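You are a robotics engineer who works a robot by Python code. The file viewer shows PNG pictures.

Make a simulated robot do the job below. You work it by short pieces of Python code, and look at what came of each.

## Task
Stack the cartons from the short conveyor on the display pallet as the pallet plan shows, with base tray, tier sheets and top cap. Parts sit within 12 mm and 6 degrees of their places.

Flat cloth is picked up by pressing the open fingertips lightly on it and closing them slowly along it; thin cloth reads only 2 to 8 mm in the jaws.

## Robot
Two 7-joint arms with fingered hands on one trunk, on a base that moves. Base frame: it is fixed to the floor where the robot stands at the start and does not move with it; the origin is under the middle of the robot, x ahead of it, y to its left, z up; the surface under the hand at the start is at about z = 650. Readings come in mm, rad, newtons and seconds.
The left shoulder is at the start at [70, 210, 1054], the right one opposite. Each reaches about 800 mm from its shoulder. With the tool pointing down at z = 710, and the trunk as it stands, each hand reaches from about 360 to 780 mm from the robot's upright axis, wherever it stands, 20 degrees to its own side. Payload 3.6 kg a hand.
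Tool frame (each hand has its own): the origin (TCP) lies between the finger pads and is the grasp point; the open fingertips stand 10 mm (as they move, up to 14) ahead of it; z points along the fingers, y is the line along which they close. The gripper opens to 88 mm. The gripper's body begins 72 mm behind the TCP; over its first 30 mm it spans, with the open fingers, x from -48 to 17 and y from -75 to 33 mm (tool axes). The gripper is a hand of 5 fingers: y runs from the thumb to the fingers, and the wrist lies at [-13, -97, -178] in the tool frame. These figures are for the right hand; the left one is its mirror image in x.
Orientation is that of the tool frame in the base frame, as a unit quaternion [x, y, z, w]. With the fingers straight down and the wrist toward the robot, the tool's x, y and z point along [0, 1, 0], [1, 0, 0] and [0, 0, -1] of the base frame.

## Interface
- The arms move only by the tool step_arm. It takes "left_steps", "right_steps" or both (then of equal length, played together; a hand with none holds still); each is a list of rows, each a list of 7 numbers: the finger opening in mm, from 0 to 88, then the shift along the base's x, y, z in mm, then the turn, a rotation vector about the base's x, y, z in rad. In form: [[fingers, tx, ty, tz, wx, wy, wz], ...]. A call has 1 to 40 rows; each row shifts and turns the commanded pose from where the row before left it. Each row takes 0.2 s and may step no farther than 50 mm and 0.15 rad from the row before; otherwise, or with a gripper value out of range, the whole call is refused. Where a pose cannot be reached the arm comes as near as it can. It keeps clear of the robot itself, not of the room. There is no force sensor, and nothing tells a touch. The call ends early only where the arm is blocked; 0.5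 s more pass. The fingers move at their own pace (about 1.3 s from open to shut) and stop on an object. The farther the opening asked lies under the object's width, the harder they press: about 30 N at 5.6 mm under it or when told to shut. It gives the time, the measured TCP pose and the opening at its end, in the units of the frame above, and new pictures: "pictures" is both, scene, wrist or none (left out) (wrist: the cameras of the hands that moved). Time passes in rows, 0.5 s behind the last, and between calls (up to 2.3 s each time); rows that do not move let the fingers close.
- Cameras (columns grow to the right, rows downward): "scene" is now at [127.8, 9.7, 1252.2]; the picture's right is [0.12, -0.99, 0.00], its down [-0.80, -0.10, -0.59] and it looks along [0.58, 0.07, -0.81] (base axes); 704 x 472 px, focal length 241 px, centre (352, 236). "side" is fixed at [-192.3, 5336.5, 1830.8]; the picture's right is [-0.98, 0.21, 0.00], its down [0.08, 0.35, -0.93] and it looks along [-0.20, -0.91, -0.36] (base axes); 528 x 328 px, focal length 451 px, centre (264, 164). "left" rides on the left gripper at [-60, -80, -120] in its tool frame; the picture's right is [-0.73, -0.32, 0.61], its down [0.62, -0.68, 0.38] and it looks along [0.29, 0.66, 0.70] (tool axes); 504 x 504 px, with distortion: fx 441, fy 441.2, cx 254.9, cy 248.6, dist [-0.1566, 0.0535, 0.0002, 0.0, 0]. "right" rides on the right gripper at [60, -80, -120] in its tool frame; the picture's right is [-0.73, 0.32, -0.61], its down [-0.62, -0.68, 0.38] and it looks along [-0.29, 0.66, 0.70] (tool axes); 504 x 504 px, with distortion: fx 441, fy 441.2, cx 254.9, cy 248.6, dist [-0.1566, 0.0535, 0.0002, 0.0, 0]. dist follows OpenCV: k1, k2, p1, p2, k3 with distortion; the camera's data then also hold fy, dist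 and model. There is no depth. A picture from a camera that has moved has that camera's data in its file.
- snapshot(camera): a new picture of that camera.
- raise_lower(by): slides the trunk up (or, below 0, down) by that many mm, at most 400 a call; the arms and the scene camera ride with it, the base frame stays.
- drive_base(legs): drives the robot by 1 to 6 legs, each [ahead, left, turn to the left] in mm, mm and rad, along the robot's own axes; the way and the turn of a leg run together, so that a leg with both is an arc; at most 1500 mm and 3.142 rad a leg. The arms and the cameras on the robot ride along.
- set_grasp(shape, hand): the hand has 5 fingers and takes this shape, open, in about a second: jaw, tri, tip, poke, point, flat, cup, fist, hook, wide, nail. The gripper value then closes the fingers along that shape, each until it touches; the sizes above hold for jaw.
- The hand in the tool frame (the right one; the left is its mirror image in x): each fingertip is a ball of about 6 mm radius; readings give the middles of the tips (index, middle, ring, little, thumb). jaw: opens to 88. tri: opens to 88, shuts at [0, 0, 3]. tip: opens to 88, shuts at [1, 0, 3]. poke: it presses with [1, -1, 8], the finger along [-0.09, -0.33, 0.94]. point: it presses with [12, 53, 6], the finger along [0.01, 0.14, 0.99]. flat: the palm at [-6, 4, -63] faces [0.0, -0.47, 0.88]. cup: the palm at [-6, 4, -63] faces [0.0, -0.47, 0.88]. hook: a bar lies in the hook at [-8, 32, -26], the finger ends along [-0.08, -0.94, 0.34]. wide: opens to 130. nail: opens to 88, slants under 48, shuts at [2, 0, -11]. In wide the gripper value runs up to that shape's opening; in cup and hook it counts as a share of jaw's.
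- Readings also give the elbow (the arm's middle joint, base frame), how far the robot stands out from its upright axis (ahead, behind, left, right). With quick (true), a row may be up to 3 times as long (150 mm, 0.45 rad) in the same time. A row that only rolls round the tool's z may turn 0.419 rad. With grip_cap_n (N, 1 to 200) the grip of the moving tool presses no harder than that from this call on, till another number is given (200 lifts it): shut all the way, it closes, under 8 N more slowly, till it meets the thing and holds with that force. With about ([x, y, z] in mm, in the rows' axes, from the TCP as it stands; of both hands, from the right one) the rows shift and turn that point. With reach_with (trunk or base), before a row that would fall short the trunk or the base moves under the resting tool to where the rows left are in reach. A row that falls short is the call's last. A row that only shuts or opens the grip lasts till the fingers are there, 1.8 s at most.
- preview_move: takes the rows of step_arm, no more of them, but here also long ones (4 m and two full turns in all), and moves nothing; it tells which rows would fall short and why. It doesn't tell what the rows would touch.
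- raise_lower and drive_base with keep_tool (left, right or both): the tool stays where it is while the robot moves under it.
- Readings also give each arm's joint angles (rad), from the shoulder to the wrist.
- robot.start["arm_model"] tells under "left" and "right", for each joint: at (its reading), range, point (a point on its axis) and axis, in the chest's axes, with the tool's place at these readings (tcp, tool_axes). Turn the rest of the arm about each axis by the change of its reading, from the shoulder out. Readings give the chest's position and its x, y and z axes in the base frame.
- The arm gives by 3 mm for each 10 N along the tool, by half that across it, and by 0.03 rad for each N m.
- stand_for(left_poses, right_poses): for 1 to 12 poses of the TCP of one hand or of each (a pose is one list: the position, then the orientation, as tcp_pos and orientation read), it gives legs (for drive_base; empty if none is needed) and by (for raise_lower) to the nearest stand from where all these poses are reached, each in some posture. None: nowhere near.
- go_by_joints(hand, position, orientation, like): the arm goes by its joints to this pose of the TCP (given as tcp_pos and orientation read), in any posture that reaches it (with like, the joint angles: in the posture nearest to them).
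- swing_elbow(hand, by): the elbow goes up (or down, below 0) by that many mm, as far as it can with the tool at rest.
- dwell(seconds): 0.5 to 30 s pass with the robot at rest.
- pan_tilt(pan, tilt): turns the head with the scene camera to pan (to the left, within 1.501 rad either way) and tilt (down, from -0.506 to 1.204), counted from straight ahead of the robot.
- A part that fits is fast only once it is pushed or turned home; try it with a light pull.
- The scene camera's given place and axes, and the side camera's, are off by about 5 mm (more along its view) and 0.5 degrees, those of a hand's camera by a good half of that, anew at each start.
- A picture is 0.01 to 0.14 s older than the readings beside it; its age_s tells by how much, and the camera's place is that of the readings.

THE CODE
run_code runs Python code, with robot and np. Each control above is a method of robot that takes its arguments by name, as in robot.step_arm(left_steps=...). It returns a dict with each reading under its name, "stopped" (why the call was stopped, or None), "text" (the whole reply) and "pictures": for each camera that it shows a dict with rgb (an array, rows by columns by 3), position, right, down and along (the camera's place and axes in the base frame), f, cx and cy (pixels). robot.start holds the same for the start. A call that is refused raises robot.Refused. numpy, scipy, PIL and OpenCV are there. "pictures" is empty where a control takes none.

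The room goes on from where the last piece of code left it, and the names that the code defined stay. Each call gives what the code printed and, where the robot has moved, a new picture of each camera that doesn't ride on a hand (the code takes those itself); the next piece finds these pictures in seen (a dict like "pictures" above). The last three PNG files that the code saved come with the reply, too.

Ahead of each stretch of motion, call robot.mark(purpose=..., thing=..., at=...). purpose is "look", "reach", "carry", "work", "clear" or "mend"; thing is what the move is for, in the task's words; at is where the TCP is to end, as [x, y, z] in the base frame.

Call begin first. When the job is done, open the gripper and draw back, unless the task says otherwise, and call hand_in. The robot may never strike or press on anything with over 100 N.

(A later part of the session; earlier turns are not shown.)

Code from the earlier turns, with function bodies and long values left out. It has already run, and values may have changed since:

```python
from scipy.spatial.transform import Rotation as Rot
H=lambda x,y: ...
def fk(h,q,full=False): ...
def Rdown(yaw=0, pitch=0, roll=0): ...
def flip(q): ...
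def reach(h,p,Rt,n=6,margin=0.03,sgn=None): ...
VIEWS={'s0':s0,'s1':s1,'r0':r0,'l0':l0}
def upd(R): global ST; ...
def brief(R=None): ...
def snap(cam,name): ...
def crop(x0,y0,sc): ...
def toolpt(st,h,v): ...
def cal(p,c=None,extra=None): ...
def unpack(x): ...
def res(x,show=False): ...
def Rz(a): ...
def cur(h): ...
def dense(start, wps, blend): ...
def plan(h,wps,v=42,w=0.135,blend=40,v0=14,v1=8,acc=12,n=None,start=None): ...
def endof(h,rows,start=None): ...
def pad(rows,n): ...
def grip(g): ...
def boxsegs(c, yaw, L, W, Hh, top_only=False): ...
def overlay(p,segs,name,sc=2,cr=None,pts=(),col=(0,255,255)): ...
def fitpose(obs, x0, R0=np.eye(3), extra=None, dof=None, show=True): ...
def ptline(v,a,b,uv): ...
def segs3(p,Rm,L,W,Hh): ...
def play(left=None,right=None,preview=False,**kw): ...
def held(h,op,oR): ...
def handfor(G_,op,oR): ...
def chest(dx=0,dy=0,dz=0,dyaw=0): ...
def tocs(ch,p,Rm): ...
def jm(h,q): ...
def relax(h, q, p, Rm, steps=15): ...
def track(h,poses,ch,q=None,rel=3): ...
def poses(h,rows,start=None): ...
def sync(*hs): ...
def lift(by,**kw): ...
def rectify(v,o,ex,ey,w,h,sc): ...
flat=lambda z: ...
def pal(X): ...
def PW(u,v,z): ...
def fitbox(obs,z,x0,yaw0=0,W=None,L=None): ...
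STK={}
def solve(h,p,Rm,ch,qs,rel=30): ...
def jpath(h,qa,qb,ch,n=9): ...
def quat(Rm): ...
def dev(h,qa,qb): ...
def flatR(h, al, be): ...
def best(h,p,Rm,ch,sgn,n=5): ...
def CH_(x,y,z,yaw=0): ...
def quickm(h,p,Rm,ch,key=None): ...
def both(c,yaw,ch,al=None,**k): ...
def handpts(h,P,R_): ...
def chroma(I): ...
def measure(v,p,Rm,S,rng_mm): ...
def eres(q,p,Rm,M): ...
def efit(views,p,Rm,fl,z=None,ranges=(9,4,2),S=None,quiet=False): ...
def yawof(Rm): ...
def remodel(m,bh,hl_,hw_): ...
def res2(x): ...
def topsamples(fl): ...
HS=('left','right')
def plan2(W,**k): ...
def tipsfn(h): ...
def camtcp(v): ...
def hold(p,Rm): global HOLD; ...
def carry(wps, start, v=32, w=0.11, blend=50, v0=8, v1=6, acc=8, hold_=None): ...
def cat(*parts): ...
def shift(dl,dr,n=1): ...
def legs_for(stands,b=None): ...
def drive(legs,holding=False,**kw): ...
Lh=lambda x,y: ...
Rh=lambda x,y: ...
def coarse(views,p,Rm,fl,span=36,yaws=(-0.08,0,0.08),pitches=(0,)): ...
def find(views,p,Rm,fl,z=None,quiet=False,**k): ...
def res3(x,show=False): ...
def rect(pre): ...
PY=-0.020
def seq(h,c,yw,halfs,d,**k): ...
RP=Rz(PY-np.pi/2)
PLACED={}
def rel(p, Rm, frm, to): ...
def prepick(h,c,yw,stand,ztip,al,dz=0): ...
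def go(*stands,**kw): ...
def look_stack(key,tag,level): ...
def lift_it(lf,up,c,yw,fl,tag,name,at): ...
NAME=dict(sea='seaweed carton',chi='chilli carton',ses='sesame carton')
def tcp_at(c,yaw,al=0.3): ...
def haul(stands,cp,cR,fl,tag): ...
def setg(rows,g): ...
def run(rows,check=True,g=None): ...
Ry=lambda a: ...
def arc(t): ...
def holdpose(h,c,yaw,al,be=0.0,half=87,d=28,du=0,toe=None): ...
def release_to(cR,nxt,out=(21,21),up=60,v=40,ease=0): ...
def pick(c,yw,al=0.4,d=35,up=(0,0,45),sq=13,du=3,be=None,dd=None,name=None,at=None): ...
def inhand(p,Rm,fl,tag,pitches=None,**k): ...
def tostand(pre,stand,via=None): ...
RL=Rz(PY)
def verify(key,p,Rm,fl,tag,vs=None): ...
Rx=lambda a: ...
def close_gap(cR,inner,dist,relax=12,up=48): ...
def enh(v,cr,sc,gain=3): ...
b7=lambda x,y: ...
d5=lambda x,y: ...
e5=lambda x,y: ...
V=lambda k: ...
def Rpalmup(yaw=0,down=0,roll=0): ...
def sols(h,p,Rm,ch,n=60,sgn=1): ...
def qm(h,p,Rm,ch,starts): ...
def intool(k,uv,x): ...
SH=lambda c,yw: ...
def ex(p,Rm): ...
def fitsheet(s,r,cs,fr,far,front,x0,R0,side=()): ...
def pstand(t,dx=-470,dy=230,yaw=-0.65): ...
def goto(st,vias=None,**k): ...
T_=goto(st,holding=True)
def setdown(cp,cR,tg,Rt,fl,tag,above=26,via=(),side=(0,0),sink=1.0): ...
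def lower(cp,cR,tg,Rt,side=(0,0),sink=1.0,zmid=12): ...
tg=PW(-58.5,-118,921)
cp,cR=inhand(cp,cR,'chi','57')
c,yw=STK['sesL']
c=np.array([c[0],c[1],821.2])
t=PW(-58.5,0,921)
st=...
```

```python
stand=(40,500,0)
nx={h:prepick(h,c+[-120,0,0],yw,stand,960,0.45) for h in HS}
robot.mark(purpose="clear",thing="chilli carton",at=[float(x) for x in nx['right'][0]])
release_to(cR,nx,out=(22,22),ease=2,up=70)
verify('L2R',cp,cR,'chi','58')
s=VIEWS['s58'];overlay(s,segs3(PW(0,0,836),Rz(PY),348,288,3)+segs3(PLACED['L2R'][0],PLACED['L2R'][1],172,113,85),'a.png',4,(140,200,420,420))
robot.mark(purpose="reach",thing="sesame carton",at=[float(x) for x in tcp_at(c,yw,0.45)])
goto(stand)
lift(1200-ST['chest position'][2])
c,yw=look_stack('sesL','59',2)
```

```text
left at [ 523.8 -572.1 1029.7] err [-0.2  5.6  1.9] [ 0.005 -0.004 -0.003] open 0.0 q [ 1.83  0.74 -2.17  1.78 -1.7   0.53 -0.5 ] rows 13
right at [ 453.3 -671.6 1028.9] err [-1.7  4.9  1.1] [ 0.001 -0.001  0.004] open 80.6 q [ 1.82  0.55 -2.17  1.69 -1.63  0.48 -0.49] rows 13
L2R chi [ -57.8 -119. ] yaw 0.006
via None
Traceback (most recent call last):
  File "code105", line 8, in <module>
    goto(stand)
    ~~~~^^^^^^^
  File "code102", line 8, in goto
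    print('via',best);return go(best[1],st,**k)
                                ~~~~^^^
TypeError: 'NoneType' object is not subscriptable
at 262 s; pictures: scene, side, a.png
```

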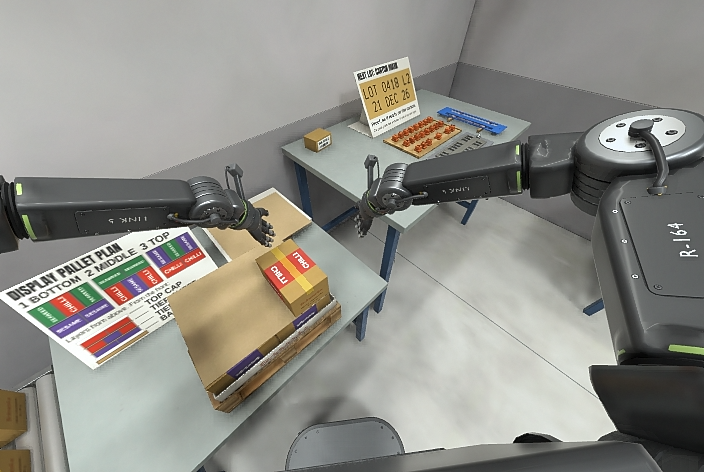

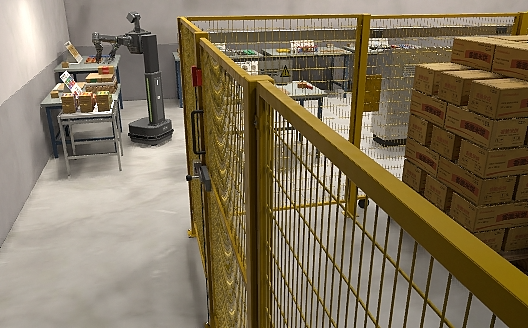

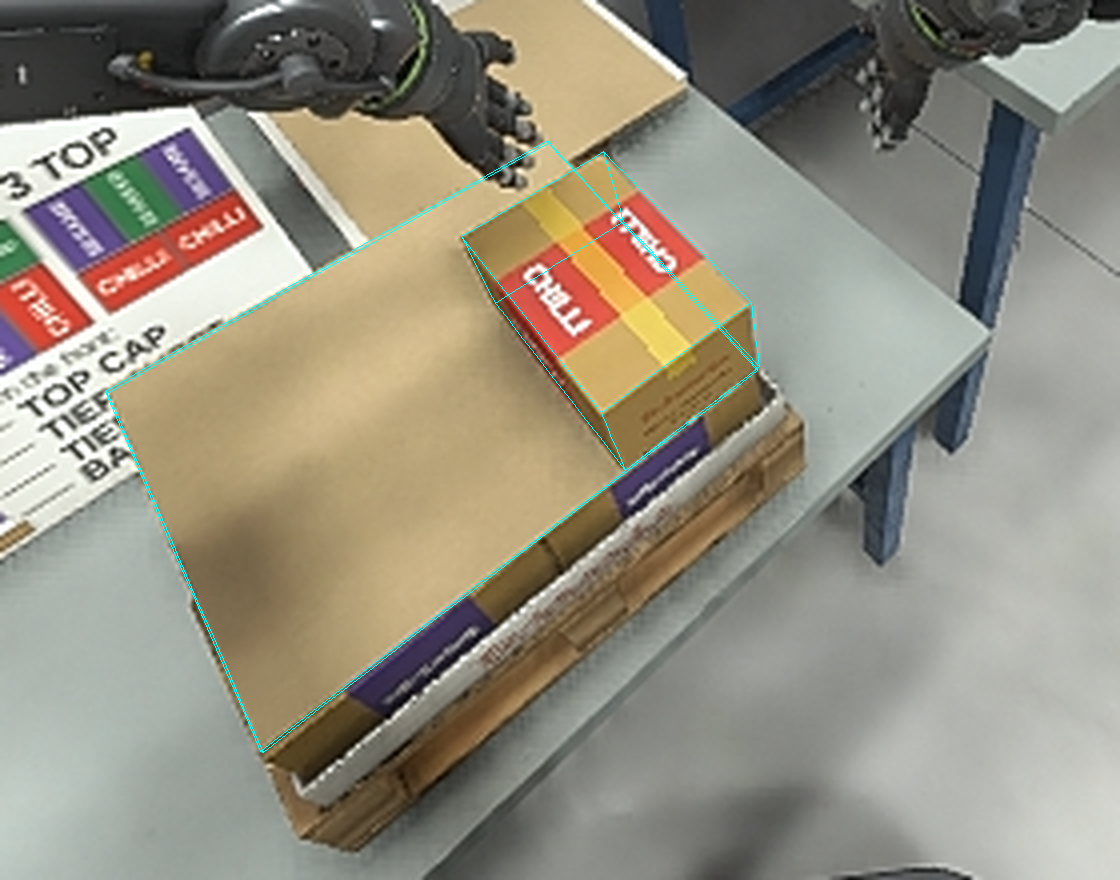

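```python
def goto(st,vias=None,**k):
    if legs_for([st])[1]>54: return go(st,**k)
    b=np.array(ST['robot x, y, heading']);best=None
    for v_ in vias or [(x,y,t) for x in (40,25,10,-10,-30) for y in (-100,-50,0,60,150) for t in (0,-0.1,-0.2,-0.3)]:
        if not min(b[1],st[1])<v_[1]<max(b[1],st[1]): continue
        lg,cl=legs_for([v_,st]);cost=sum(np.hypot(np.hypot(l[0],l[1]),500*l[2]) for l in lg)
        if cl>55 and (best is None or cost<best[0]): best=(cost,v_)
    print('via',best);return go(best[1],st,**k)
goto(stand)
lift(1200-ST['chest position'][2])
c,yw=look_stack('sesL','59',2)
```

```text
via (np.float64(869.5776939244195), (10, 150, -0.3))
clearance 59
base [32.7, 500.3, 0.015] t 267.3
chest [39.3, 505.2, 1201.3]
  fit n [88, 92, 90] median res 0.53
sesL [749.9 534.2 821.5] [0.026 0.004 0.001] vs [-0.5  1.2  0.3]
at 269 s; pictures: scene, side
```

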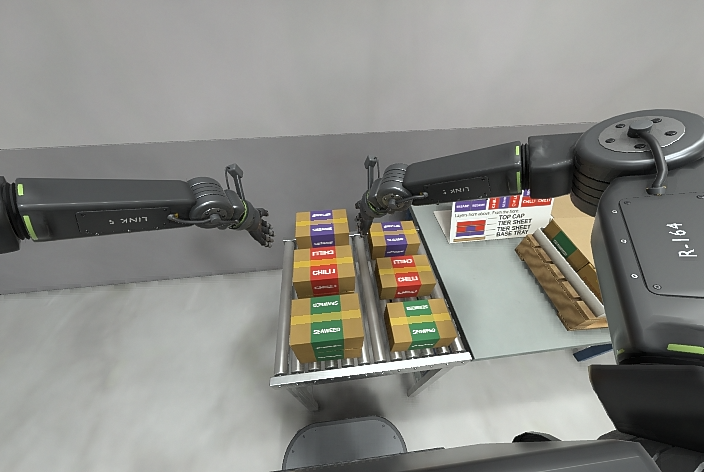

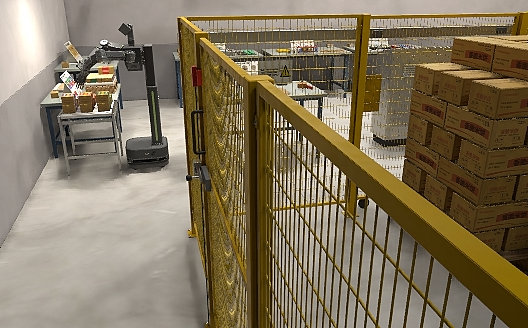

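```python
tg=PW(-58.5,-0.7,921);st=pstand(tg);print(st)
up=np.array([-200,90,212.])
b=ST['robot x, y, heading'];print(both(c+up,yw,CH_(b[0],b[1],1200,b[2]),0.45,d=35),rel(c+up,Rz(yw),b,st)[0])
cp,cR=pick(c,yw,0.45,35,up,name=NAME['ses'],at=tcp_at(tg,PY-np.pi/2,0.45))
T_=goto(st,holding=True);cp,cR=T_(cp,cR)
cp,cR=inhand(cp,cR,'ses','60');hold(cp,cR)
```

```text
(11.197700543319911, -177.82993800310663, -0.65)
[0.35, 0.41] [ 494.593 -399.463 1033.455]
left at [740.  564.6 852.7] err [ 2.8  7.5 -1.6] [0.022 0.003 0.006] open 0.0 q [ 1.32  0.24 -1.84  0.71 -1.21  0.6  -1.34] rows 11
right at [740.8 504.2 854.1] err [ 2.4 -6.4 -0.2] [-0.023  0.001 -0.001] open 0.2 q [ 1.3   0.1  -1.82  0.56 -1.18  0.64 -1.4 ] rows 11
left at [ 538.1  655.7 1063.3] err [ 0.9  8.6 -3. ] [0.029 0.007 0.007] open 80.4 q [ 2.09  1.06 -2.13  2.11 -1.56  0.79 -0.61] rows 13
right at [ 540.7  594.2 1063.2] err [ 2.3 -6.4 -3.1] [-0.033  0.002 -0.007] open 0.2 q [ 2.11  0.29 -2.12  1.9  -1.69  0.65  0.04] rows 13
via (np.float64(759.1761209110291), (10, 150, -0.3))
clearance 59
base [11.9, -180.4, -0.655] t 280.0
t 280.0 carton [ 488.7 -399.  1030.8] ypr [-0.64   0.012 -0.009] vs expected [-5.4  5.5 -2.7] n [69, 71]
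  left [[23, 90, -15], [10, 90, -31], [-11, 89, -32], [-37, 89, -21]]
  right [[24, -90, -18], [12, -89, -36], [-8, -89, -36], [-36, -89, -24]]
at 280 s; pictures: scene, side
```

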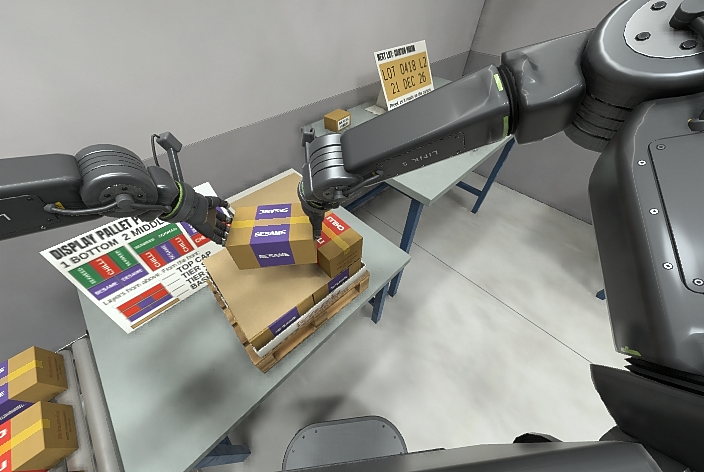

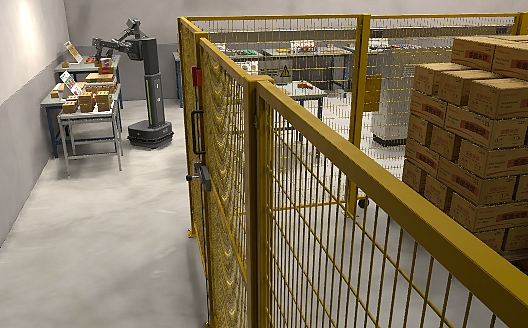

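```python
cp,cR=setdown(cp,cR,tg,RP,'ses','61',above=28,via=[(tg+Rz(PY)@[0,20,100],RP)],side=(0,13))
cp,cR=lower(cp,cR,tg,RP,side=(0,3))
cp,cR=inhand(cp,cR,'ses','62');print(pal(cp))
```

```text
left at [ 506.6 -382.1  983.8] err [ 3.2  8.4 -0.8] [ 0.002 -0.033  0.021] open 80.4 q [ 1.63  0.81 -1.87  1.46 -0.92  1.07 -2.18] rows 14
right at [ 446.9 -384.9  982.3] err [-10.    4.5  -1.9] [-0.003  0.031  0.002] open 80.8 q [ 1.79 -0.09 -1.97  1.8  -2.    1.42  1.27] rows 14
t 283.5 carton [ 474.9 -395.3  948.4] ypr [-1.57  -0.021  0.02 ] vs expected [-6.6 -0.5 -0.6] n [67, 70]
  left [[23, 89, -16], [10, 91, -32], [-9, 89, -34], [-35, 90, -22]]
  right [[23, -90, -14], [10, -90, -31], [-10, -90, -32], [-36, -89, -21]]
off [-6.6 -0.6 27.4] [ 0.02  -0.021  0.021]
left at [ 513.6 -395.8  955. ] err [ 3.1  8.6 -0.8] [-0.003 -0.034  0.018] open 80.4 q [ 1.57  0.71 -1.89  1.3  -0.87  1.09 -2.28] rows 5
right at [ 452.9 -395.6  953.3] err [-11.2   6.7  -3. ] [-0.002  0.033  0.006] open 0.4 q [ 1.68 -0.06 -1.97  1.74 -2.07  1.43  1.22] rows 5
t 285.2 carton [ 482.2 -407.4  919.8] ypr [-1.598  0.003  0.009] vs expected [ 1.   0.5 -1.2] n [71, 73]
  left [[24, 90, -16], [11, 90, -32], [-9, 90, -34], [-35, 90, -22]]
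  right [[23, -91, -14], [10, -92, -30], [-10, -90, -30], [-37, -90, -20]]
[-57.485  -0.218 178.785]
at 285 s; pictures: scene, side
```

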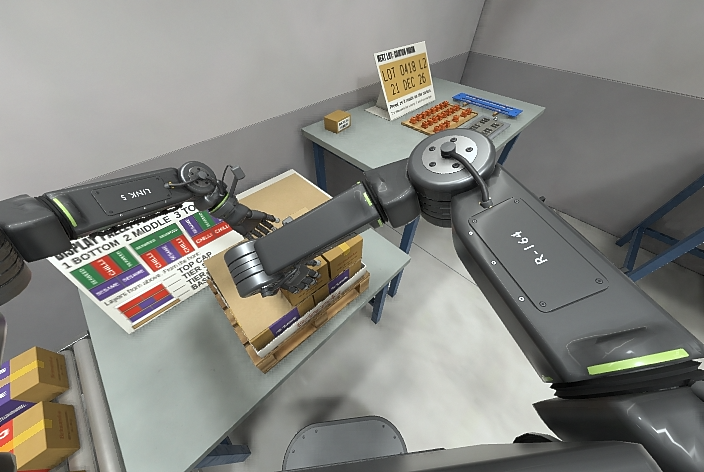

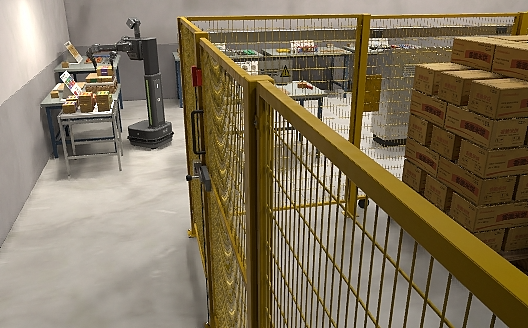

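```python
c,yw=STK['chiL'];c=np.array([c[0],c[1],821.2])
stand=(38,400,0)
nx={h:prepick(h,c+[-10,0,0],yw,stand,958,0.4) for h in HS}
robot.mark(purpose="clear",thing="sesame carton",at=[float(x) for x in nx['right'][0]])
release_to(cR,nx,out=(22,22),ease=2,up=70)
verify('L2M',cp,cR,'ses','63')
robot.mark(purpose="reach",thing="chilli carton",at=[float(x) for x in tcp_at(c,yw,0.4)])
goto(stand)
c,yw=look_stack('chiL','64',2)
tg=PW(-58.5,117,921)
for k in [(-470,230,-0.65),(-480,200,-0.6),(-490,170,-0.6)]:
    st=pstand(tg,*k);print(st,legs_for([st],(st[0],st[1]-1,st[2]))[1],both(tg,PY-np.pi/2,CH_(st[0],st[1],1200,st[2]),0.4,d=35))
```

```text
left at [ 543.1 -343.6 1025.4] err [-2.7  8.4 -1.4] [ 0.001 -0.002  0.015] open 0.2 q [ 1.96  1.12 -2.13  1.97 -1.48  0.73 -0.82] rows 13
right at [ 470.2 -445.4 1027. ] err [-6.2  5.2  0.2] [ 0.   -0.    0.01] open 80.7 q [ 1.88  0.39 -2.03  1.8  -1.7   0.67 -0.18] rows 13
L2R chi [ -57.6 -117.8] yaw 0.003
L2M ses [-57.    0.1] yaw -0.006
via (np.float64(670.3016264189607), (10, 150, -0.3))
clearance 58
base [27.6, 392.6, 0.01] t 292.6
  fit n [90, 66, 75] median res 0.61
chiL [586.  530.7 821.1] [ 0.024  0.001 -0.001] vs [ 0.1  1.4 -0.1]
(13.551543613125205, -60.15347721845046, -0.65) 129.27656556395826 [0.23, 0.26]
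(3.5515436131252045, -90.15347721845046, -0.6) 148.9878618305945 [0.22, 0.21]
(-6.4484563868747955, -120.15347721845046, -0.6) 173.00062341329385 [0.21, 0.15]
at 293 s; pictures: scene, side
```

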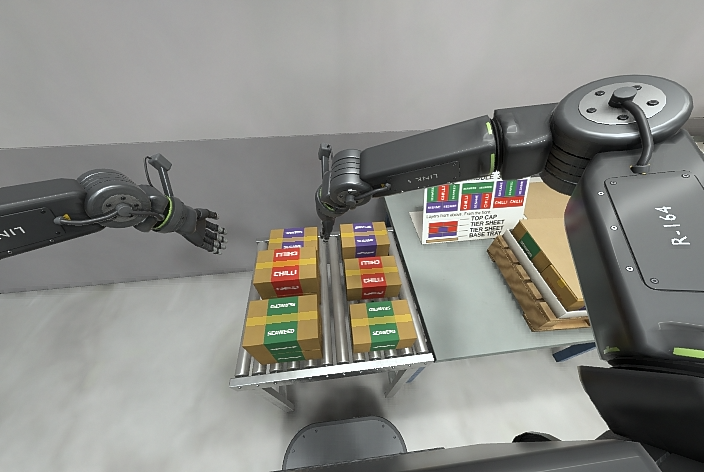

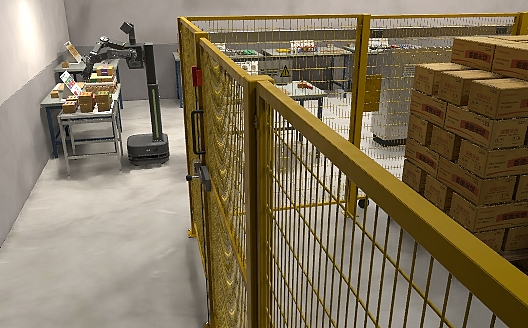

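```python
st=pstand(tg,-475,220,-0.63)
up=np.array([-45,0,212.])
b=ST['robot x, y, heading'];print(both(c+up,yw,CH_(b[0],b[1],1200,b[2]),0.4,d=35),rel(c+up,Rz(yw),b,st)[0],tg)
cp,cR=pick(c,yw,0.4,35,up,name=NAME['chi'],at=tcp_at(tg,PY-np.pi/2,0.4))
T_=goto(st,holding=True);cp,cR=T_(cp,cR)
cp,cR=inhand(cp,cR,'chi','65');hold(cp,cR)
assert cp[2]>1022 and abs(Rot.from_matrix(cR).as_euler('ZYX')[1])<0.08
cp,cR=setdown(cp,cR,tg,RP,'chi','66',above=28,via=[(tg+Rz(PY)@[0,20,100],RP)],side=(0,13))
cp,cR=lower(cp,cR,tg,RP,side=(0,3))
cp,cR=inhand(cp,cR,'chi','67');print(pal(cp))
```

```text
[0.32, 0.42] [ 502.836 -265.956 1033.139] [ 483.552 -290.153  921.   ]
left at [575.9 559.7 854.3] err [-0.2  5.9 -0.7] [ 0.021 -0.004 -0.   ] open 0.2 q [ 1.52  0.85 -2.15  1.67 -1.74  0.4  -0.73] rows 10
right at [579.5 500.9 854.6] err [ 2.3 -6.3 -0.4] [-0.025  0.005 -0.007] open 0.0 q [ 1.47  0.18 -2.08  1.42 -2.04  0.56 -0.06] rows 10
left at [ 533.1  559.1 1067. ] err [2.  5.3 0. ] [ 0.028 -0.004  0.009] open 0.2 q [ 2.    1.11 -2.02  2.07 -1.52  0.87 -0.69] rows 9
right at [ 530.9  499.8 1063.7] err [-1.3 -7.4 -3.3] [-0.028  0.008 -0.006] open 0.0 q [ 1.9   0.33 -1.89  1.84 -1.72  0.86 -0.04] rows 9
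via (np.float64(565.0947402492745), (10, 150, -0.3))
clearance 60
base [8.5, -67.0, -0.632] t 301.8
t 301.8 carton [ 499.1 -265.5 1030.7] ypr [-0.622  0.008  0.022] vs expected [-3.4 -1.8 -2.5] n [69, 67]
  left [[24, 89, -19], [10, 89, -33], [-9, 89, -35], [-33, 88, -23]]
  right [[22, -89, -15], [9, -90, -31], [-11, -88, -31], [-37, -88, -20]]
left at [ 517.8 -270.6  983.8] err [ 6.4 -1.  -0.8] [ 0.003 -0.028  0.011] open 0.2 q [ 1.58  0.74 -1.81  1.33 -0.92  1.18 -2.19] rows 14
right at [ 455.3 -272.   983. ] err [-9.6 -3.1 -2.7] [0.    0.027 0.001] open 80.7 q [ 1.74 -0.05 -1.92  1.77 -1.99  1.42  1.21] rows 14
t 305.3 carton [ 485.3 -280.6  947.8] ypr [-1.575  0.012 -0.01 ] vs expected [ 1.5 -3.4 -1.2] n [70, 71]
  left [[23, 91, -17], [10, 92, -30], [-11, 90, -33], [-36, 90, -19]]
  right [[24, -90, -16], [10, -89, -32], [-9, -89, -31], [-36, -88, -20]]
off [ 1.6 -3.4 26.8] [-0.01   0.012  0.016]
left at [ 514.  -282.3  956.1] err [ 4.5 -3.1 -0.8] [-0.003 -0.032  0.012] open 80.6 q [ 1.51  0.7  -1.8   1.28 -0.94  1.13 -2.24] rows 4
right at [ 452.2 -280.3  956.5] err [-10.7  -2.6  -1. ] [-0.     0.027  0.   ] open 80.7 q [ 1.66 -0.05 -1.97  1.75 -2.08  1.42  1.24] rows 4
t 306.8 carton [ 481.8 -290.4  920.4] ypr [-1.594  0.001 -0.003] vs expected [-1.7 -0.3 -0.6] n [67, 71]
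  left [[24, 91, -13], [11, 91, -31], [-9, 90, -31], [-36, 90, -19]]
  right [[22, -90, -15], [9, -90, -30], [-10, -90, -30], [-37, -89, -19]]
[-60.219 116.671 179.356]
at 307 s; pictures: scene, side
```

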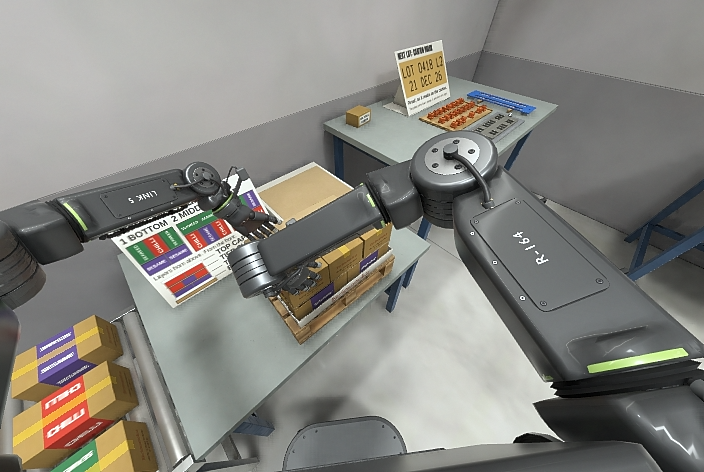

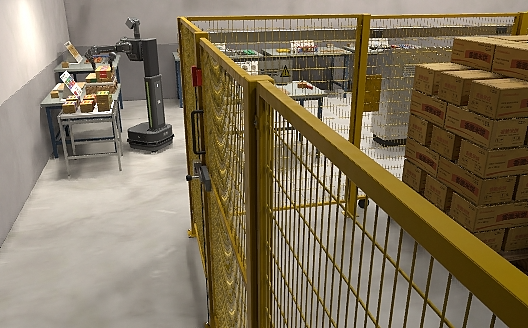

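```python
c,yw=STK['seaL'];c=np.array([c[0],c[1],821.2])
stand=(-70,400,0)
print(both(c,yw,CH_(stand[0],stand[1],1200),0.4,d=35),both(c+[60,-180,212],yw,CH_(stand[0],stand[1],1200),0.4,d=35))
nx={h:prepick(h,c+[10,0,0],yw,stand,958,0.4) for h in HS}
robot.mark(purpose="clear",thing="chilli carton",at=[float(x) for x in nx['right'][0]])
release_to(cR,nx,out=(22,22),ease=2,up=70)
verify('L2L',cp,cR,'chi','68')
robot.mark(purpose="reach",thing="seaweed carton",at=[float(x) for x in tcp_at(c,yw,0.4)])
goto(stand)
c,yw=look_stack('seaL','69',2)
tg=PW(88.5,-88.5,921);print(tg)
for k in [(-560,60),(-580,60),(-600,100)]:
    st=pstand(tg,*k,0);print(st,legs_for([st])[1],both(tg,PY,CH_(st[0],st[1],1200,st[2]),0.4,d=35))
```

```text
[0.57, 0.49] [0.4, 0.36]
left at [ 512.  -211.4 1025.8] err [-2.7 -2.9 -1. ] [-0.008 -0.003  0.001] open 0.2 q [ 1.92  1.21 -2.08  2.11 -1.6   0.76 -0.72] rows 13
right at [ 444.8 -311.7 1025.6] err [-2.7 -3.1 -1.2] [ 0.004  0.    -0.001] open 0.0 q [ 1.9   0.43 -2.05  1.95 -1.84  0.68  0.  ] rows 13
L2R chi [ -58.4 -112.7] yaw 0.005
L2M ses [-58.5   1. ] yaw -0.01
L2L chi [-61.1 115.4] yaw -0.004
clearance 60
base [-69.5, 392.5, 0.0] t 313.8
  fit n [90, 58, 77] median res 0.42
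seaL [420.7 526.9 820.5] [ 0.023 -0.001 -0.011] vs [-1.1  2.  -0.7]
[ 626.412 -498.552  921.   ]
(66.41241858763215, -438.5521825923521, 0) 116.78692320558321 [0.48, 0.48]
(46.412418587632146, -438.5521825923521, 0) 125.63021355220445 [0.49, 0.48]
(26.412418587632146, -398.5521825923521, 0) 132.34057380451674 [0.5, 0.48]
at 314 s; pictures: scene, side
```

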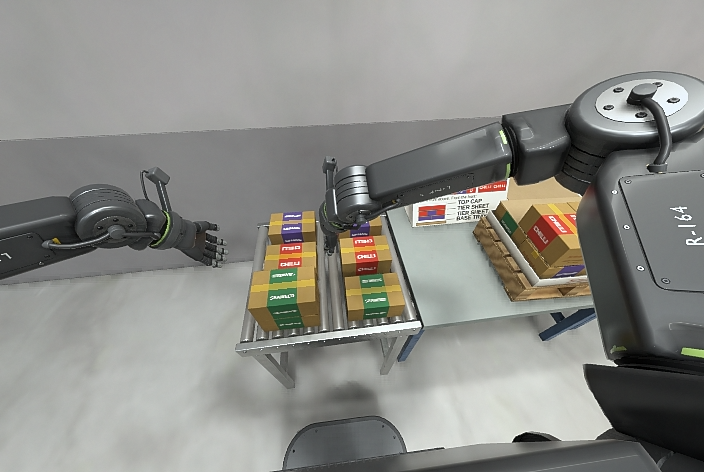

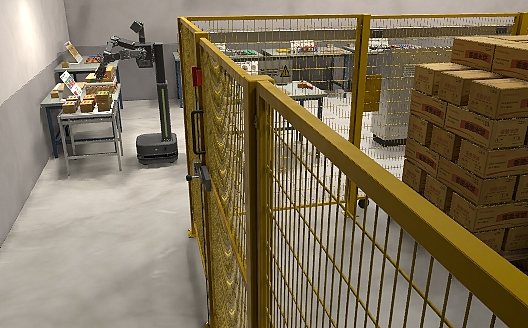

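```python
up=np.array([95,-200,212.]);st=(52,-432,-0.03)
b=ST['robot x, y, heading'];print(both(c+up,yw,CH_(b[0],b[1],1200,b[2]),0.4,d=35),rel(c+up,Rz(yw),b,st)[0],tg,legs_for([st]))
st=(52,-412,-0.03)
cp,cR=pick(c,yw,0.4,35,up,name=NAME['sea'],at=tcp_at(tg,PY,0.4))
T_=goto(st,holding=True);cp,cR=T_(cp,cR)
cp,cR=inhand(cp,cR,'sea','70');hold(cp,cR)
snap('scene','s70')
vs=[VIEWS[k+'70'] for k in 'slr']
for k in ('L2R','L2M','L2L'):
    p0,R0,f=PLACED[k];p_,R_=find(vs,p0,Rz(yawof(R0)),f,z=920,span=9,yaws=(-0.03,0,0.03),quiet=True);print(k,pal(p_).round(1))
for k in 'lr':
    sg=segs3(cp,cR,172,113,85)
    for v_ in (-117.3,0,117.3): sg+=segs3(PW(-58.5,v_,920),RP,172,113,0.1)
    overlay(VIEWS[k+'70'],sg,k+'.png',2)
```

```text
[0.41, 0.37] [ 634.966 -515.106 1032.544] [ 626.412 -498.552  921.   ] ([[133.8583873633096, -822.6156615724175, -0.03]], np.float64(118.52790045257402))
left at [410.8 556.6 852.9] err [ 0.   6.6 -1.5] [0.019 0.    0.007] open 0.2 q [ 1.44  1.04 -2.08  1.96 -2.15  0.49 -0.4 ] rows 10
right at [413.9 497.7 856. ] err [ 2.  -5.7  1.6] [-0.028  0.001 -0.002] open 0.0 q [ 1.48  0.22 -2.1   1.7  -2.33  0.68  0.27] rows 10
left at [ 506.8  356.2 1064.7] err [ 1.   6.2 -1.7] [0.03  0.003 0.006] open 80.5 q [ 1.81  0.46 -1.82  1.67 -1.63  0.89 -0.35] rows 13
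right at [ 507.4  293.6 1066.2] err [ 0.5 -9.8 -0.2] [-0.033  0.004 -0.006] open 80.5 q [ 1.91  0.79 -1.97  1.75 -1.39  0.83 -0.77] rows 13
clearance 117
base [49.5, -412.0, -0.031] t 325.3
t 325.3 carton [ 633.3 -501.7 1030. ] ypr [-0.014  0.005  0.015] vs expected [ 0.9 -6.  -2.6] n [70, 73]
  left [[22, 90, -18], [8, 90, -35], [-11, 90, -35], [-37, 90, -22]]
  right [[23, -89, -14], [9, -90, -30], [-12, -89, -29], [-36, -89, -18]]
L2R [ -57.9 -118.3  181. ]
L2M [-56.5   0.2 179. ]
L2L [-58.7 116.6 179. ]
at 325 s; pictures: scene, side, l.png, r.png
```

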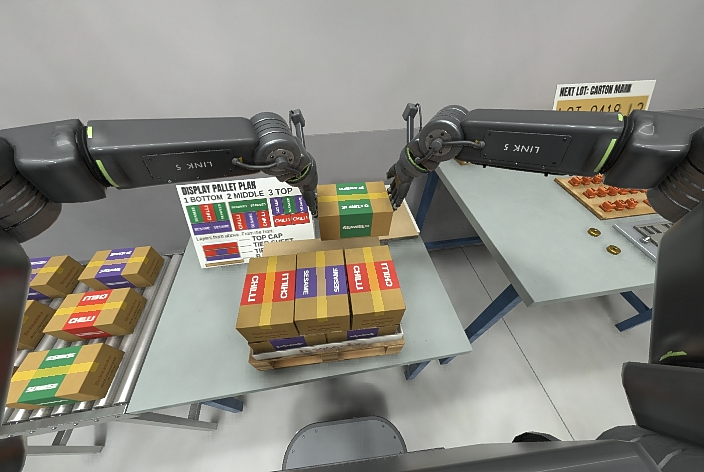

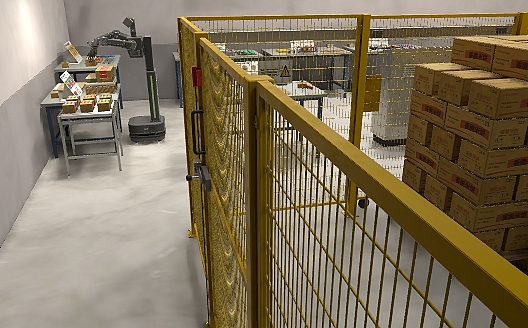

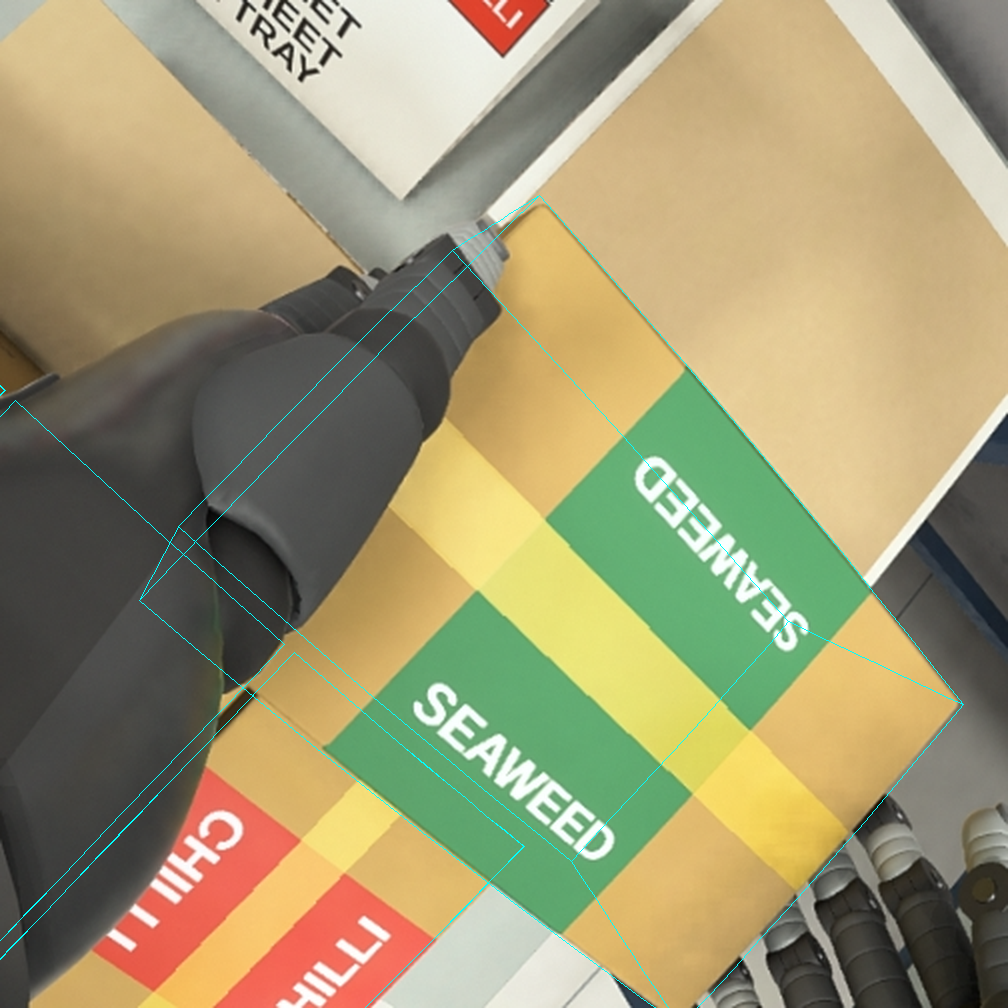

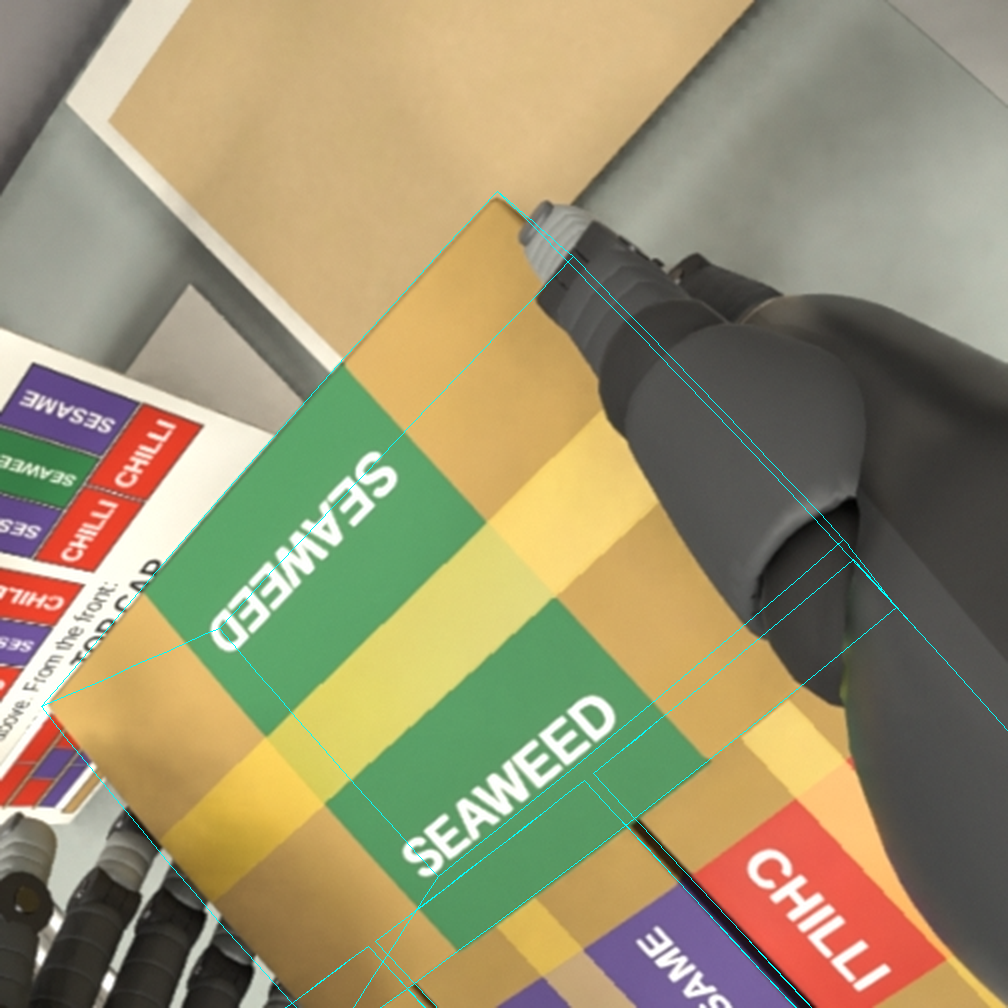

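```python
tg=PW(89,-88.5,921)
cp,cR=setdown(cp,cR,tg,RL,'sea','71',above=28,via=[(tg+Rz(PY)@[12,0,92],RL)],side=(10,0))
cp,cR=lower(cp,cR,tg,RL,side=(3,0))
cp,cR=inhand(cp,cR,'sea','72');print(pal(cp))
```

```text
left at [ 629.4 -465.8  982.4] err [ 2.6  3.  -2.5] [0.03  0.001 0.005] open 0.0 q [ 1.66  0.45 -1.89  1.64 -1.8   0.76 -0.3 ] rows 6
right at [ 627.9 -528.5  984.7] err [  1.7 -13.1  -0.9] [-0.03   0.006 -0.007] open 80.5 q [ 1.77  0.75 -2.03  1.72 -1.55  0.68 -0.7 ] rows 6
t 327.2 carton [ 638.1 -499.2  949.2] ypr [-0.021  0.002  0.006] vs expected [ 1.2 -0.5  0.2] n [72, 62]
  left [[22, 91, -18], [8, 90, -34], [-12, 91, -35], [-38, 89, -21]]
  right [[23, -89, -14], [10, -89, -31], [-10, -89, -30], [-36, -88, -19]]
off [ 1.2 -0.4 28.2] [ 0.006  0.002 -0.002]
left at [ 615.1 -467.3  954. ] err [-0.5  0.7 -1.5] [0.029 0.005 0.006] open 80.6 q [ 1.6   0.46 -1.91  1.67 -1.9   0.72 -0.23] rows 4
right at [ 617.2 -529.3  956.1] err [  2.2 -14.8  -0.4] [-0.024  0.001 -0.015] open 80.5 q [ 1.74  0.75 -2.09  1.75 -1.65  0.61 -0.62] rows 4
t 328.7 carton [ 627.7 -501.9  920.7] ypr [-0.012  0.002  0.008] vs expected [ 0.7 -3.3 -0.3] n [72, 64]
  left [[22, 90, -19], [9, 90, -35], [-12, 90, -34], [-37, 90, -22]]
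  right [[23, -88, -16], [9, -89, -32], [-11, -88, -31], [-37, -89, -20]]
[ 89.814 -91.833 179.73 ]
at 329 s; pictures: scene, side
```

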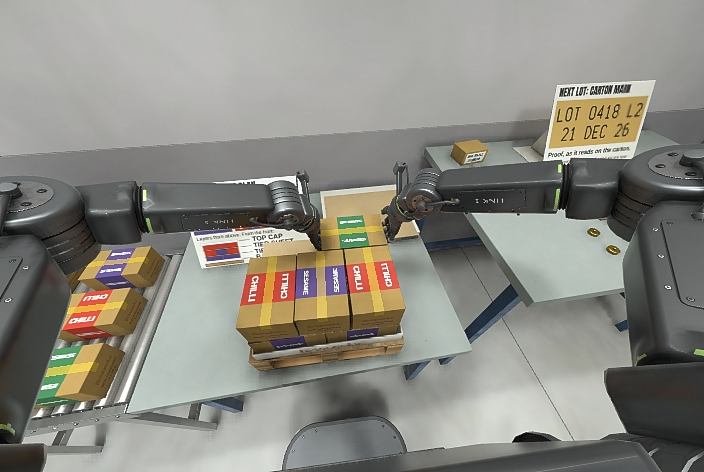

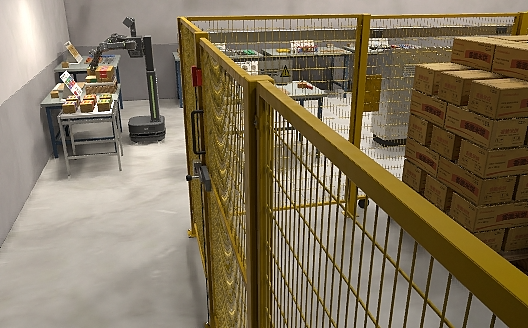

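```python
c,yw=STK['seaR'];c=np.array([c[0],c[1],736.2])
stand=(-60,150,0)
print(both(c,yw,CH_(stand[0],stand[1],1200),0.4,d=35),both(c+[90,-180,297],yw,CH_(stand[0],stand[1],1200),0.4,d=35))
assert min(both(c,yw,CH_(stand[0],stand[1],1200),0.4,d=35))>0.2
nx={h:prepick(h,c+[20,-30,0],yw,stand,958,0.4) for h in HS}
robot.mark(purpose="clear",thing="seaweed carton",at=[float(x) for x in nx['right'][0]])
release_to(cR,nx,out=(22,22),ease=2,up=75)
verify('L2BR',cp,cR,'sea','73')
robot.mark(purpose="reach",thing="seaweed carton",at=[float(x) for x in tcp_at(c,yw,0.4)])
goto(stand)
c,yw=look_stack('seaR','74',1)
```

```text
[0.68, 0.34] [0.41, 0.37]
left at [ 552.2 -282.9 1025.9] err [ 0.7 -1.9 -0.9] [-0.004  0.    -0.002] open 80.6 q [ 1.8   1.12 -1.93  2.11 -1.67  0.81 -0.6 ] rows 10
right at [ 553.5 -406.8 1029.5] err [ 3.  -5.3  2.7] [-0.004  0.003 -0.001] open 0.0 q [ 1.88  0.56 -2.    1.99 -1.8   0.74 -0.11] rows 10
L2R chi [ -57.  -117.1] yaw 0.017
L2M ses [-57.1   0.3] yaw -0.006
L2L chi [-59.3 115.1] yaw -0.007
L2BR sea [ 88.7 -86.5] yaw 0.01
clearance 140
base [-63.6, 147.6, 0.002] t 335.1
  fit n [92, 39, 72] median res 0.62
seaR [426.  266.5 737.6] [ 0.004 -0.007 -0.025] vs [-0.5  0.1  1.4]
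at 335 s; pictures: scene, side
```

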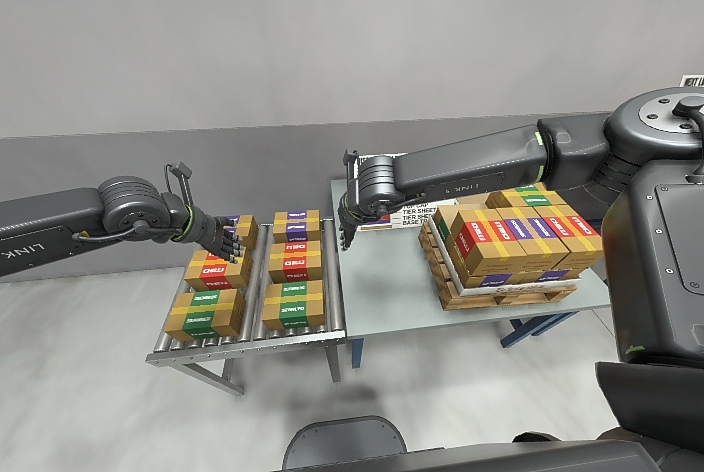

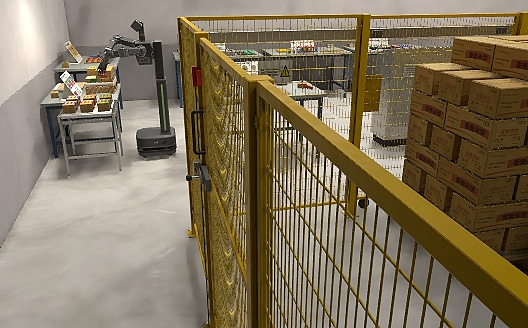

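```python
yw=0.012;c[2]=736.5
tg=PW(89,88,921)
up=np.array([95,-150,297.]);st=(54,-245,-0.03)
b=ST['robot x, y, heading'];print(both(c+up,yw,CH_(b[0],b[1],1200,b[2]),0.4,d=35),rel(c+up,Rz(yw),b,st)[0],tg,legs_for([st]))
cp,cR=pick(c,yw,0.4,35,up,name=NAME['sea'],at=tcp_at(tg,PY,0.4))
T_=goto(st,holding=True);cp,cR=T_(cp,cR)
cp,cR=inhand(cp,cR,'sea','75');hold(cp,cR)
snap('scene','s75')
vs=[VIEWS[k+'75'] for k in 'slr']
for k in ('L2R','L2M','L2L','L2BR'):
    p0,R0,f=PLACED[k];p_,R_=find(vs,p0,Rz(yawof(R0)),f,z=920,span=9,yaws=(-0.03,0,0.03),quiet=True);print(k,pal(p_).round(1),yawof(R_)-PY)
for k in 'lr':
    sg=segs3(cp,cR,172,113,85)+segs3(p_,R_,172,113,0.1)
    for v_ in (-117.3,0,117.3): sg+=segs3(PW(-58.5,v_,920),RP,172,113,0.1)
    overlay(VIEWS[k+'75'],sg,k+'.png',2)
```

```text
[0.4, 0.38] [ 637.282 -294.771 1033.5  ] [ 630.442 -322.097  921.   ] ([[123.0899476114717, -390.9318591561149, -0.032]], np.float64(128.9464948641947))
left at [417.  295.4 769.2] err [ 0.7  5.7 -1.1] [ 0.024  0.003 -0.001] open 0.0 q [ 1.16  0.9  -1.96  1.73 -2.31  0.39 -0.37] rows 13
right at [418.9 238.9 769.5] err [ 2.  -4.2 -0.8] [-0.024  0.002 -0.002] open 0.0 q [ 1.22  0.23 -2.06  1.51 -2.52  0.62  0.22] rows 13
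left at [ 512.9  146.4 1066.7] err [ 1.6  6.7 -0.6] [0.029 0.006 0.001] open 80.8 q [ 1.76  0.57 -1.76  1.72 -1.63  0.94 -0.44] rows 14
right at [ 514.    84.4 1066.2] err [ 2.1 -8.7 -1.1] [-0.032  0.004 -0.007] open 80.7 q [ 1.86  0.73 -1.9   1.76 -1.49  0.85 -0.62] rows 14
clearance 129
base [57.1, -245.6, -0.025] t 345.2
t 345.2 carton [ 640.1 -292.  1033.1] ypr [-0.033  0.007 -0.012] vs expected [-0.5  0.4 -0.4] n [69, 74]
  left [[22, 89, -17], [8, 90, -33], [-11, 89, -32], [-38, 88, -20]]
  right [[26, -88, -19], [12, -89, -34], [-9, -89, -35], [-33, -89, -23]]
L2R [ -56.4 -117.1  179. ] -1.5639834230999654
L2M [-56.4   0.5 179. ] -1.5738473477021286
L2L [-59.3 115.6 180.8] -1.5843309253097067
L2BR [ 88.9 -85.7 179. ] -0.012126126443857969
at 345 s; pictures: scene, side, l.png, r.png
```

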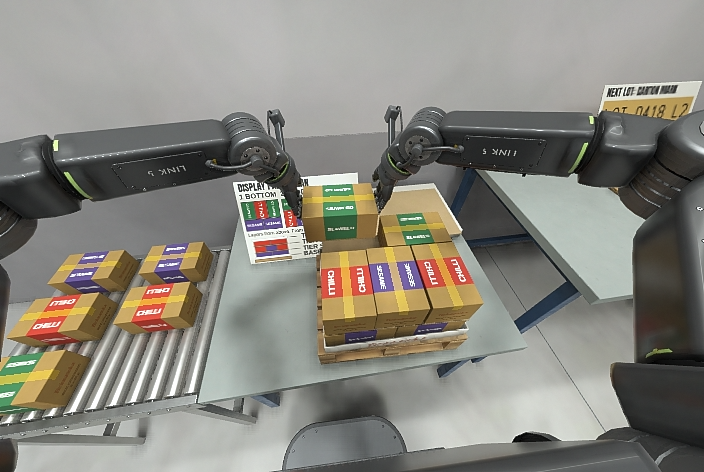

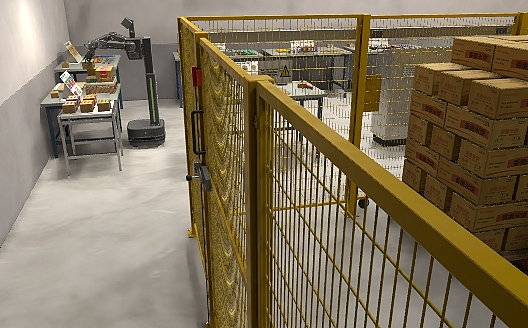

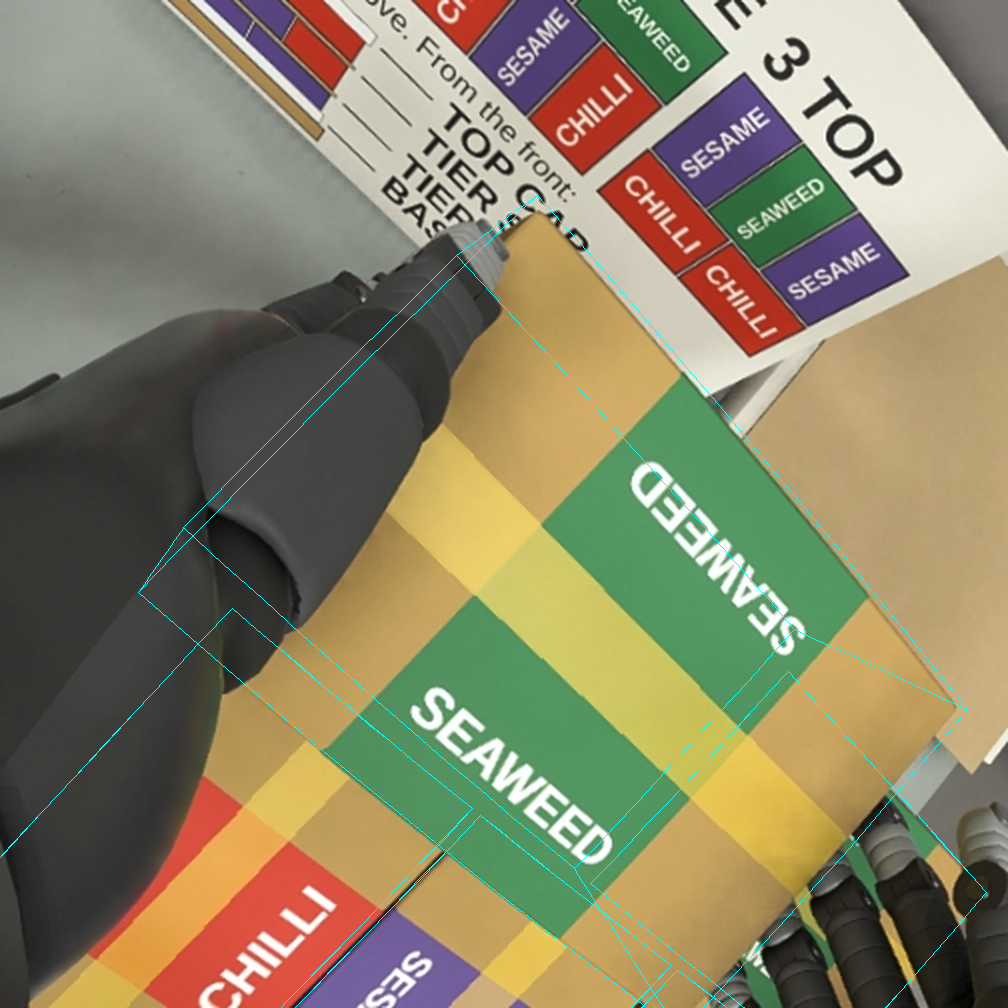

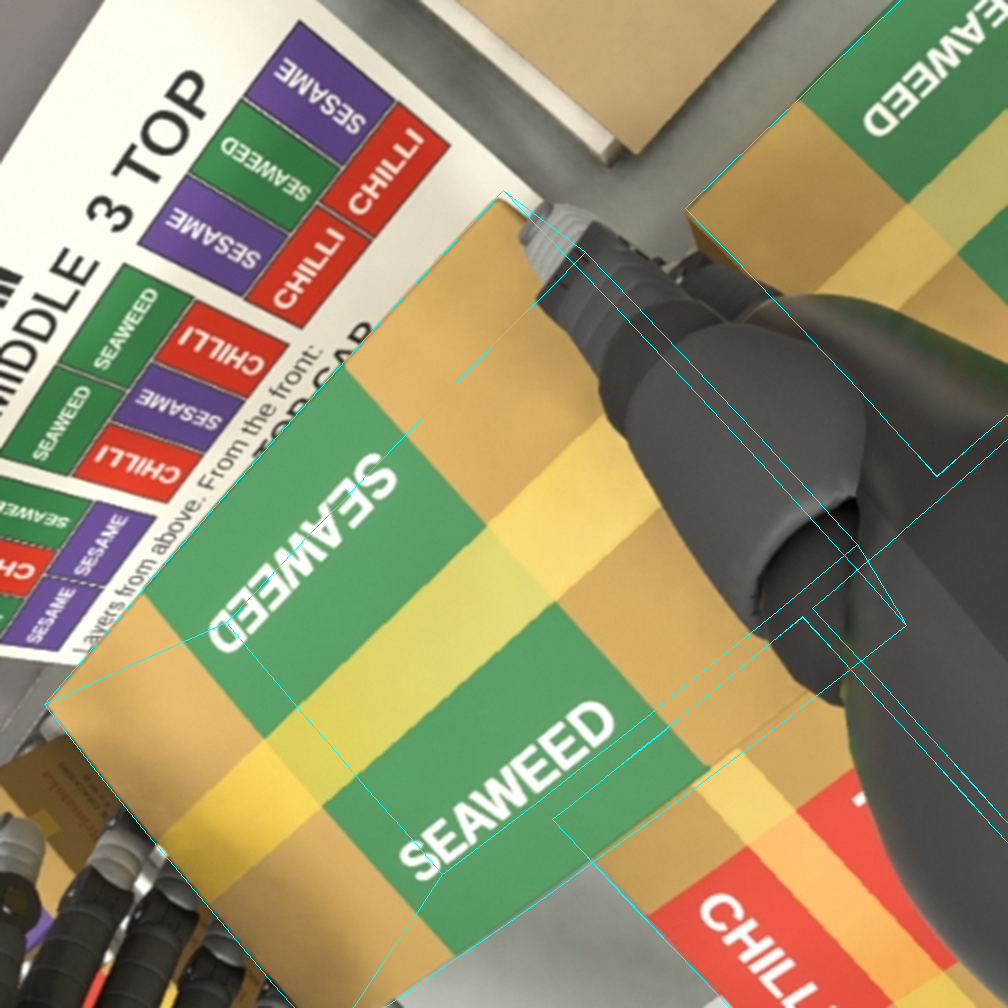

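```python
tg=PW(89.5,106.5,921)
cp,cR=setdown(cp,cR,tg,RL,'sea','76',above=48,via=[(tg+Rz(PY)@[12,6,92],RL)],side=(10,4))
vs=[VIEWS[k+'76'] for k in 'lr']+[snap('scene','s76')]
p0,R0,f=PLACED['L2BR'];p_,R_=find(vs,p0,Rz(yawof(R0)),f,z=920,span=9,yaws=(-0.03,0,0.03),quiet=True);print(pal(p_).round(1),'gap',pal(cp)[1]-pal(p_)[1]-172)
overlay(VIEWS['r76'],segs3(cp,cR,172,113,85)+segs3(p_,R_,172,113,0.1),'r.png',2)
```

```text
left at [ 632.6 -268.4 1003.4] err [ 0.3  8.9 -0.1] [0.027 0.006 0.009] open 80.5 q [ 1.65  0.53 -1.82  1.7  -1.78  0.85 -0.35] rows 5
right at [ 632.1 -331.4 1002.3] err [-0.1 -7.5 -0.6] [-0.028  0.001 -0.008] open 80.7 q [ 1.74  0.74 -1.95  1.75 -1.61  0.72 -0.63] rows 5
t 346.9 carton [ 641.2 -301.2  969.2] ypr [-0.001 -0.009  0.035] vs expected [-0.2 -1.4  0.2] n [72, 68]
  left [[23, 89, -20], [9, 90, -36], [-10, 88, -36], [-35, 88, -23]]
  right [[24, -88, -16], [10, -89, -32], [-11, -89, -31], [-36, -88, -19]]
off [-0.1 -1.4 48.2] [ 0.035 -0.008  0.019]
[ 88.2 -86.1 179. ] gap 23.14883580203559
at 347 s; pictures: scene, side, r.png
```

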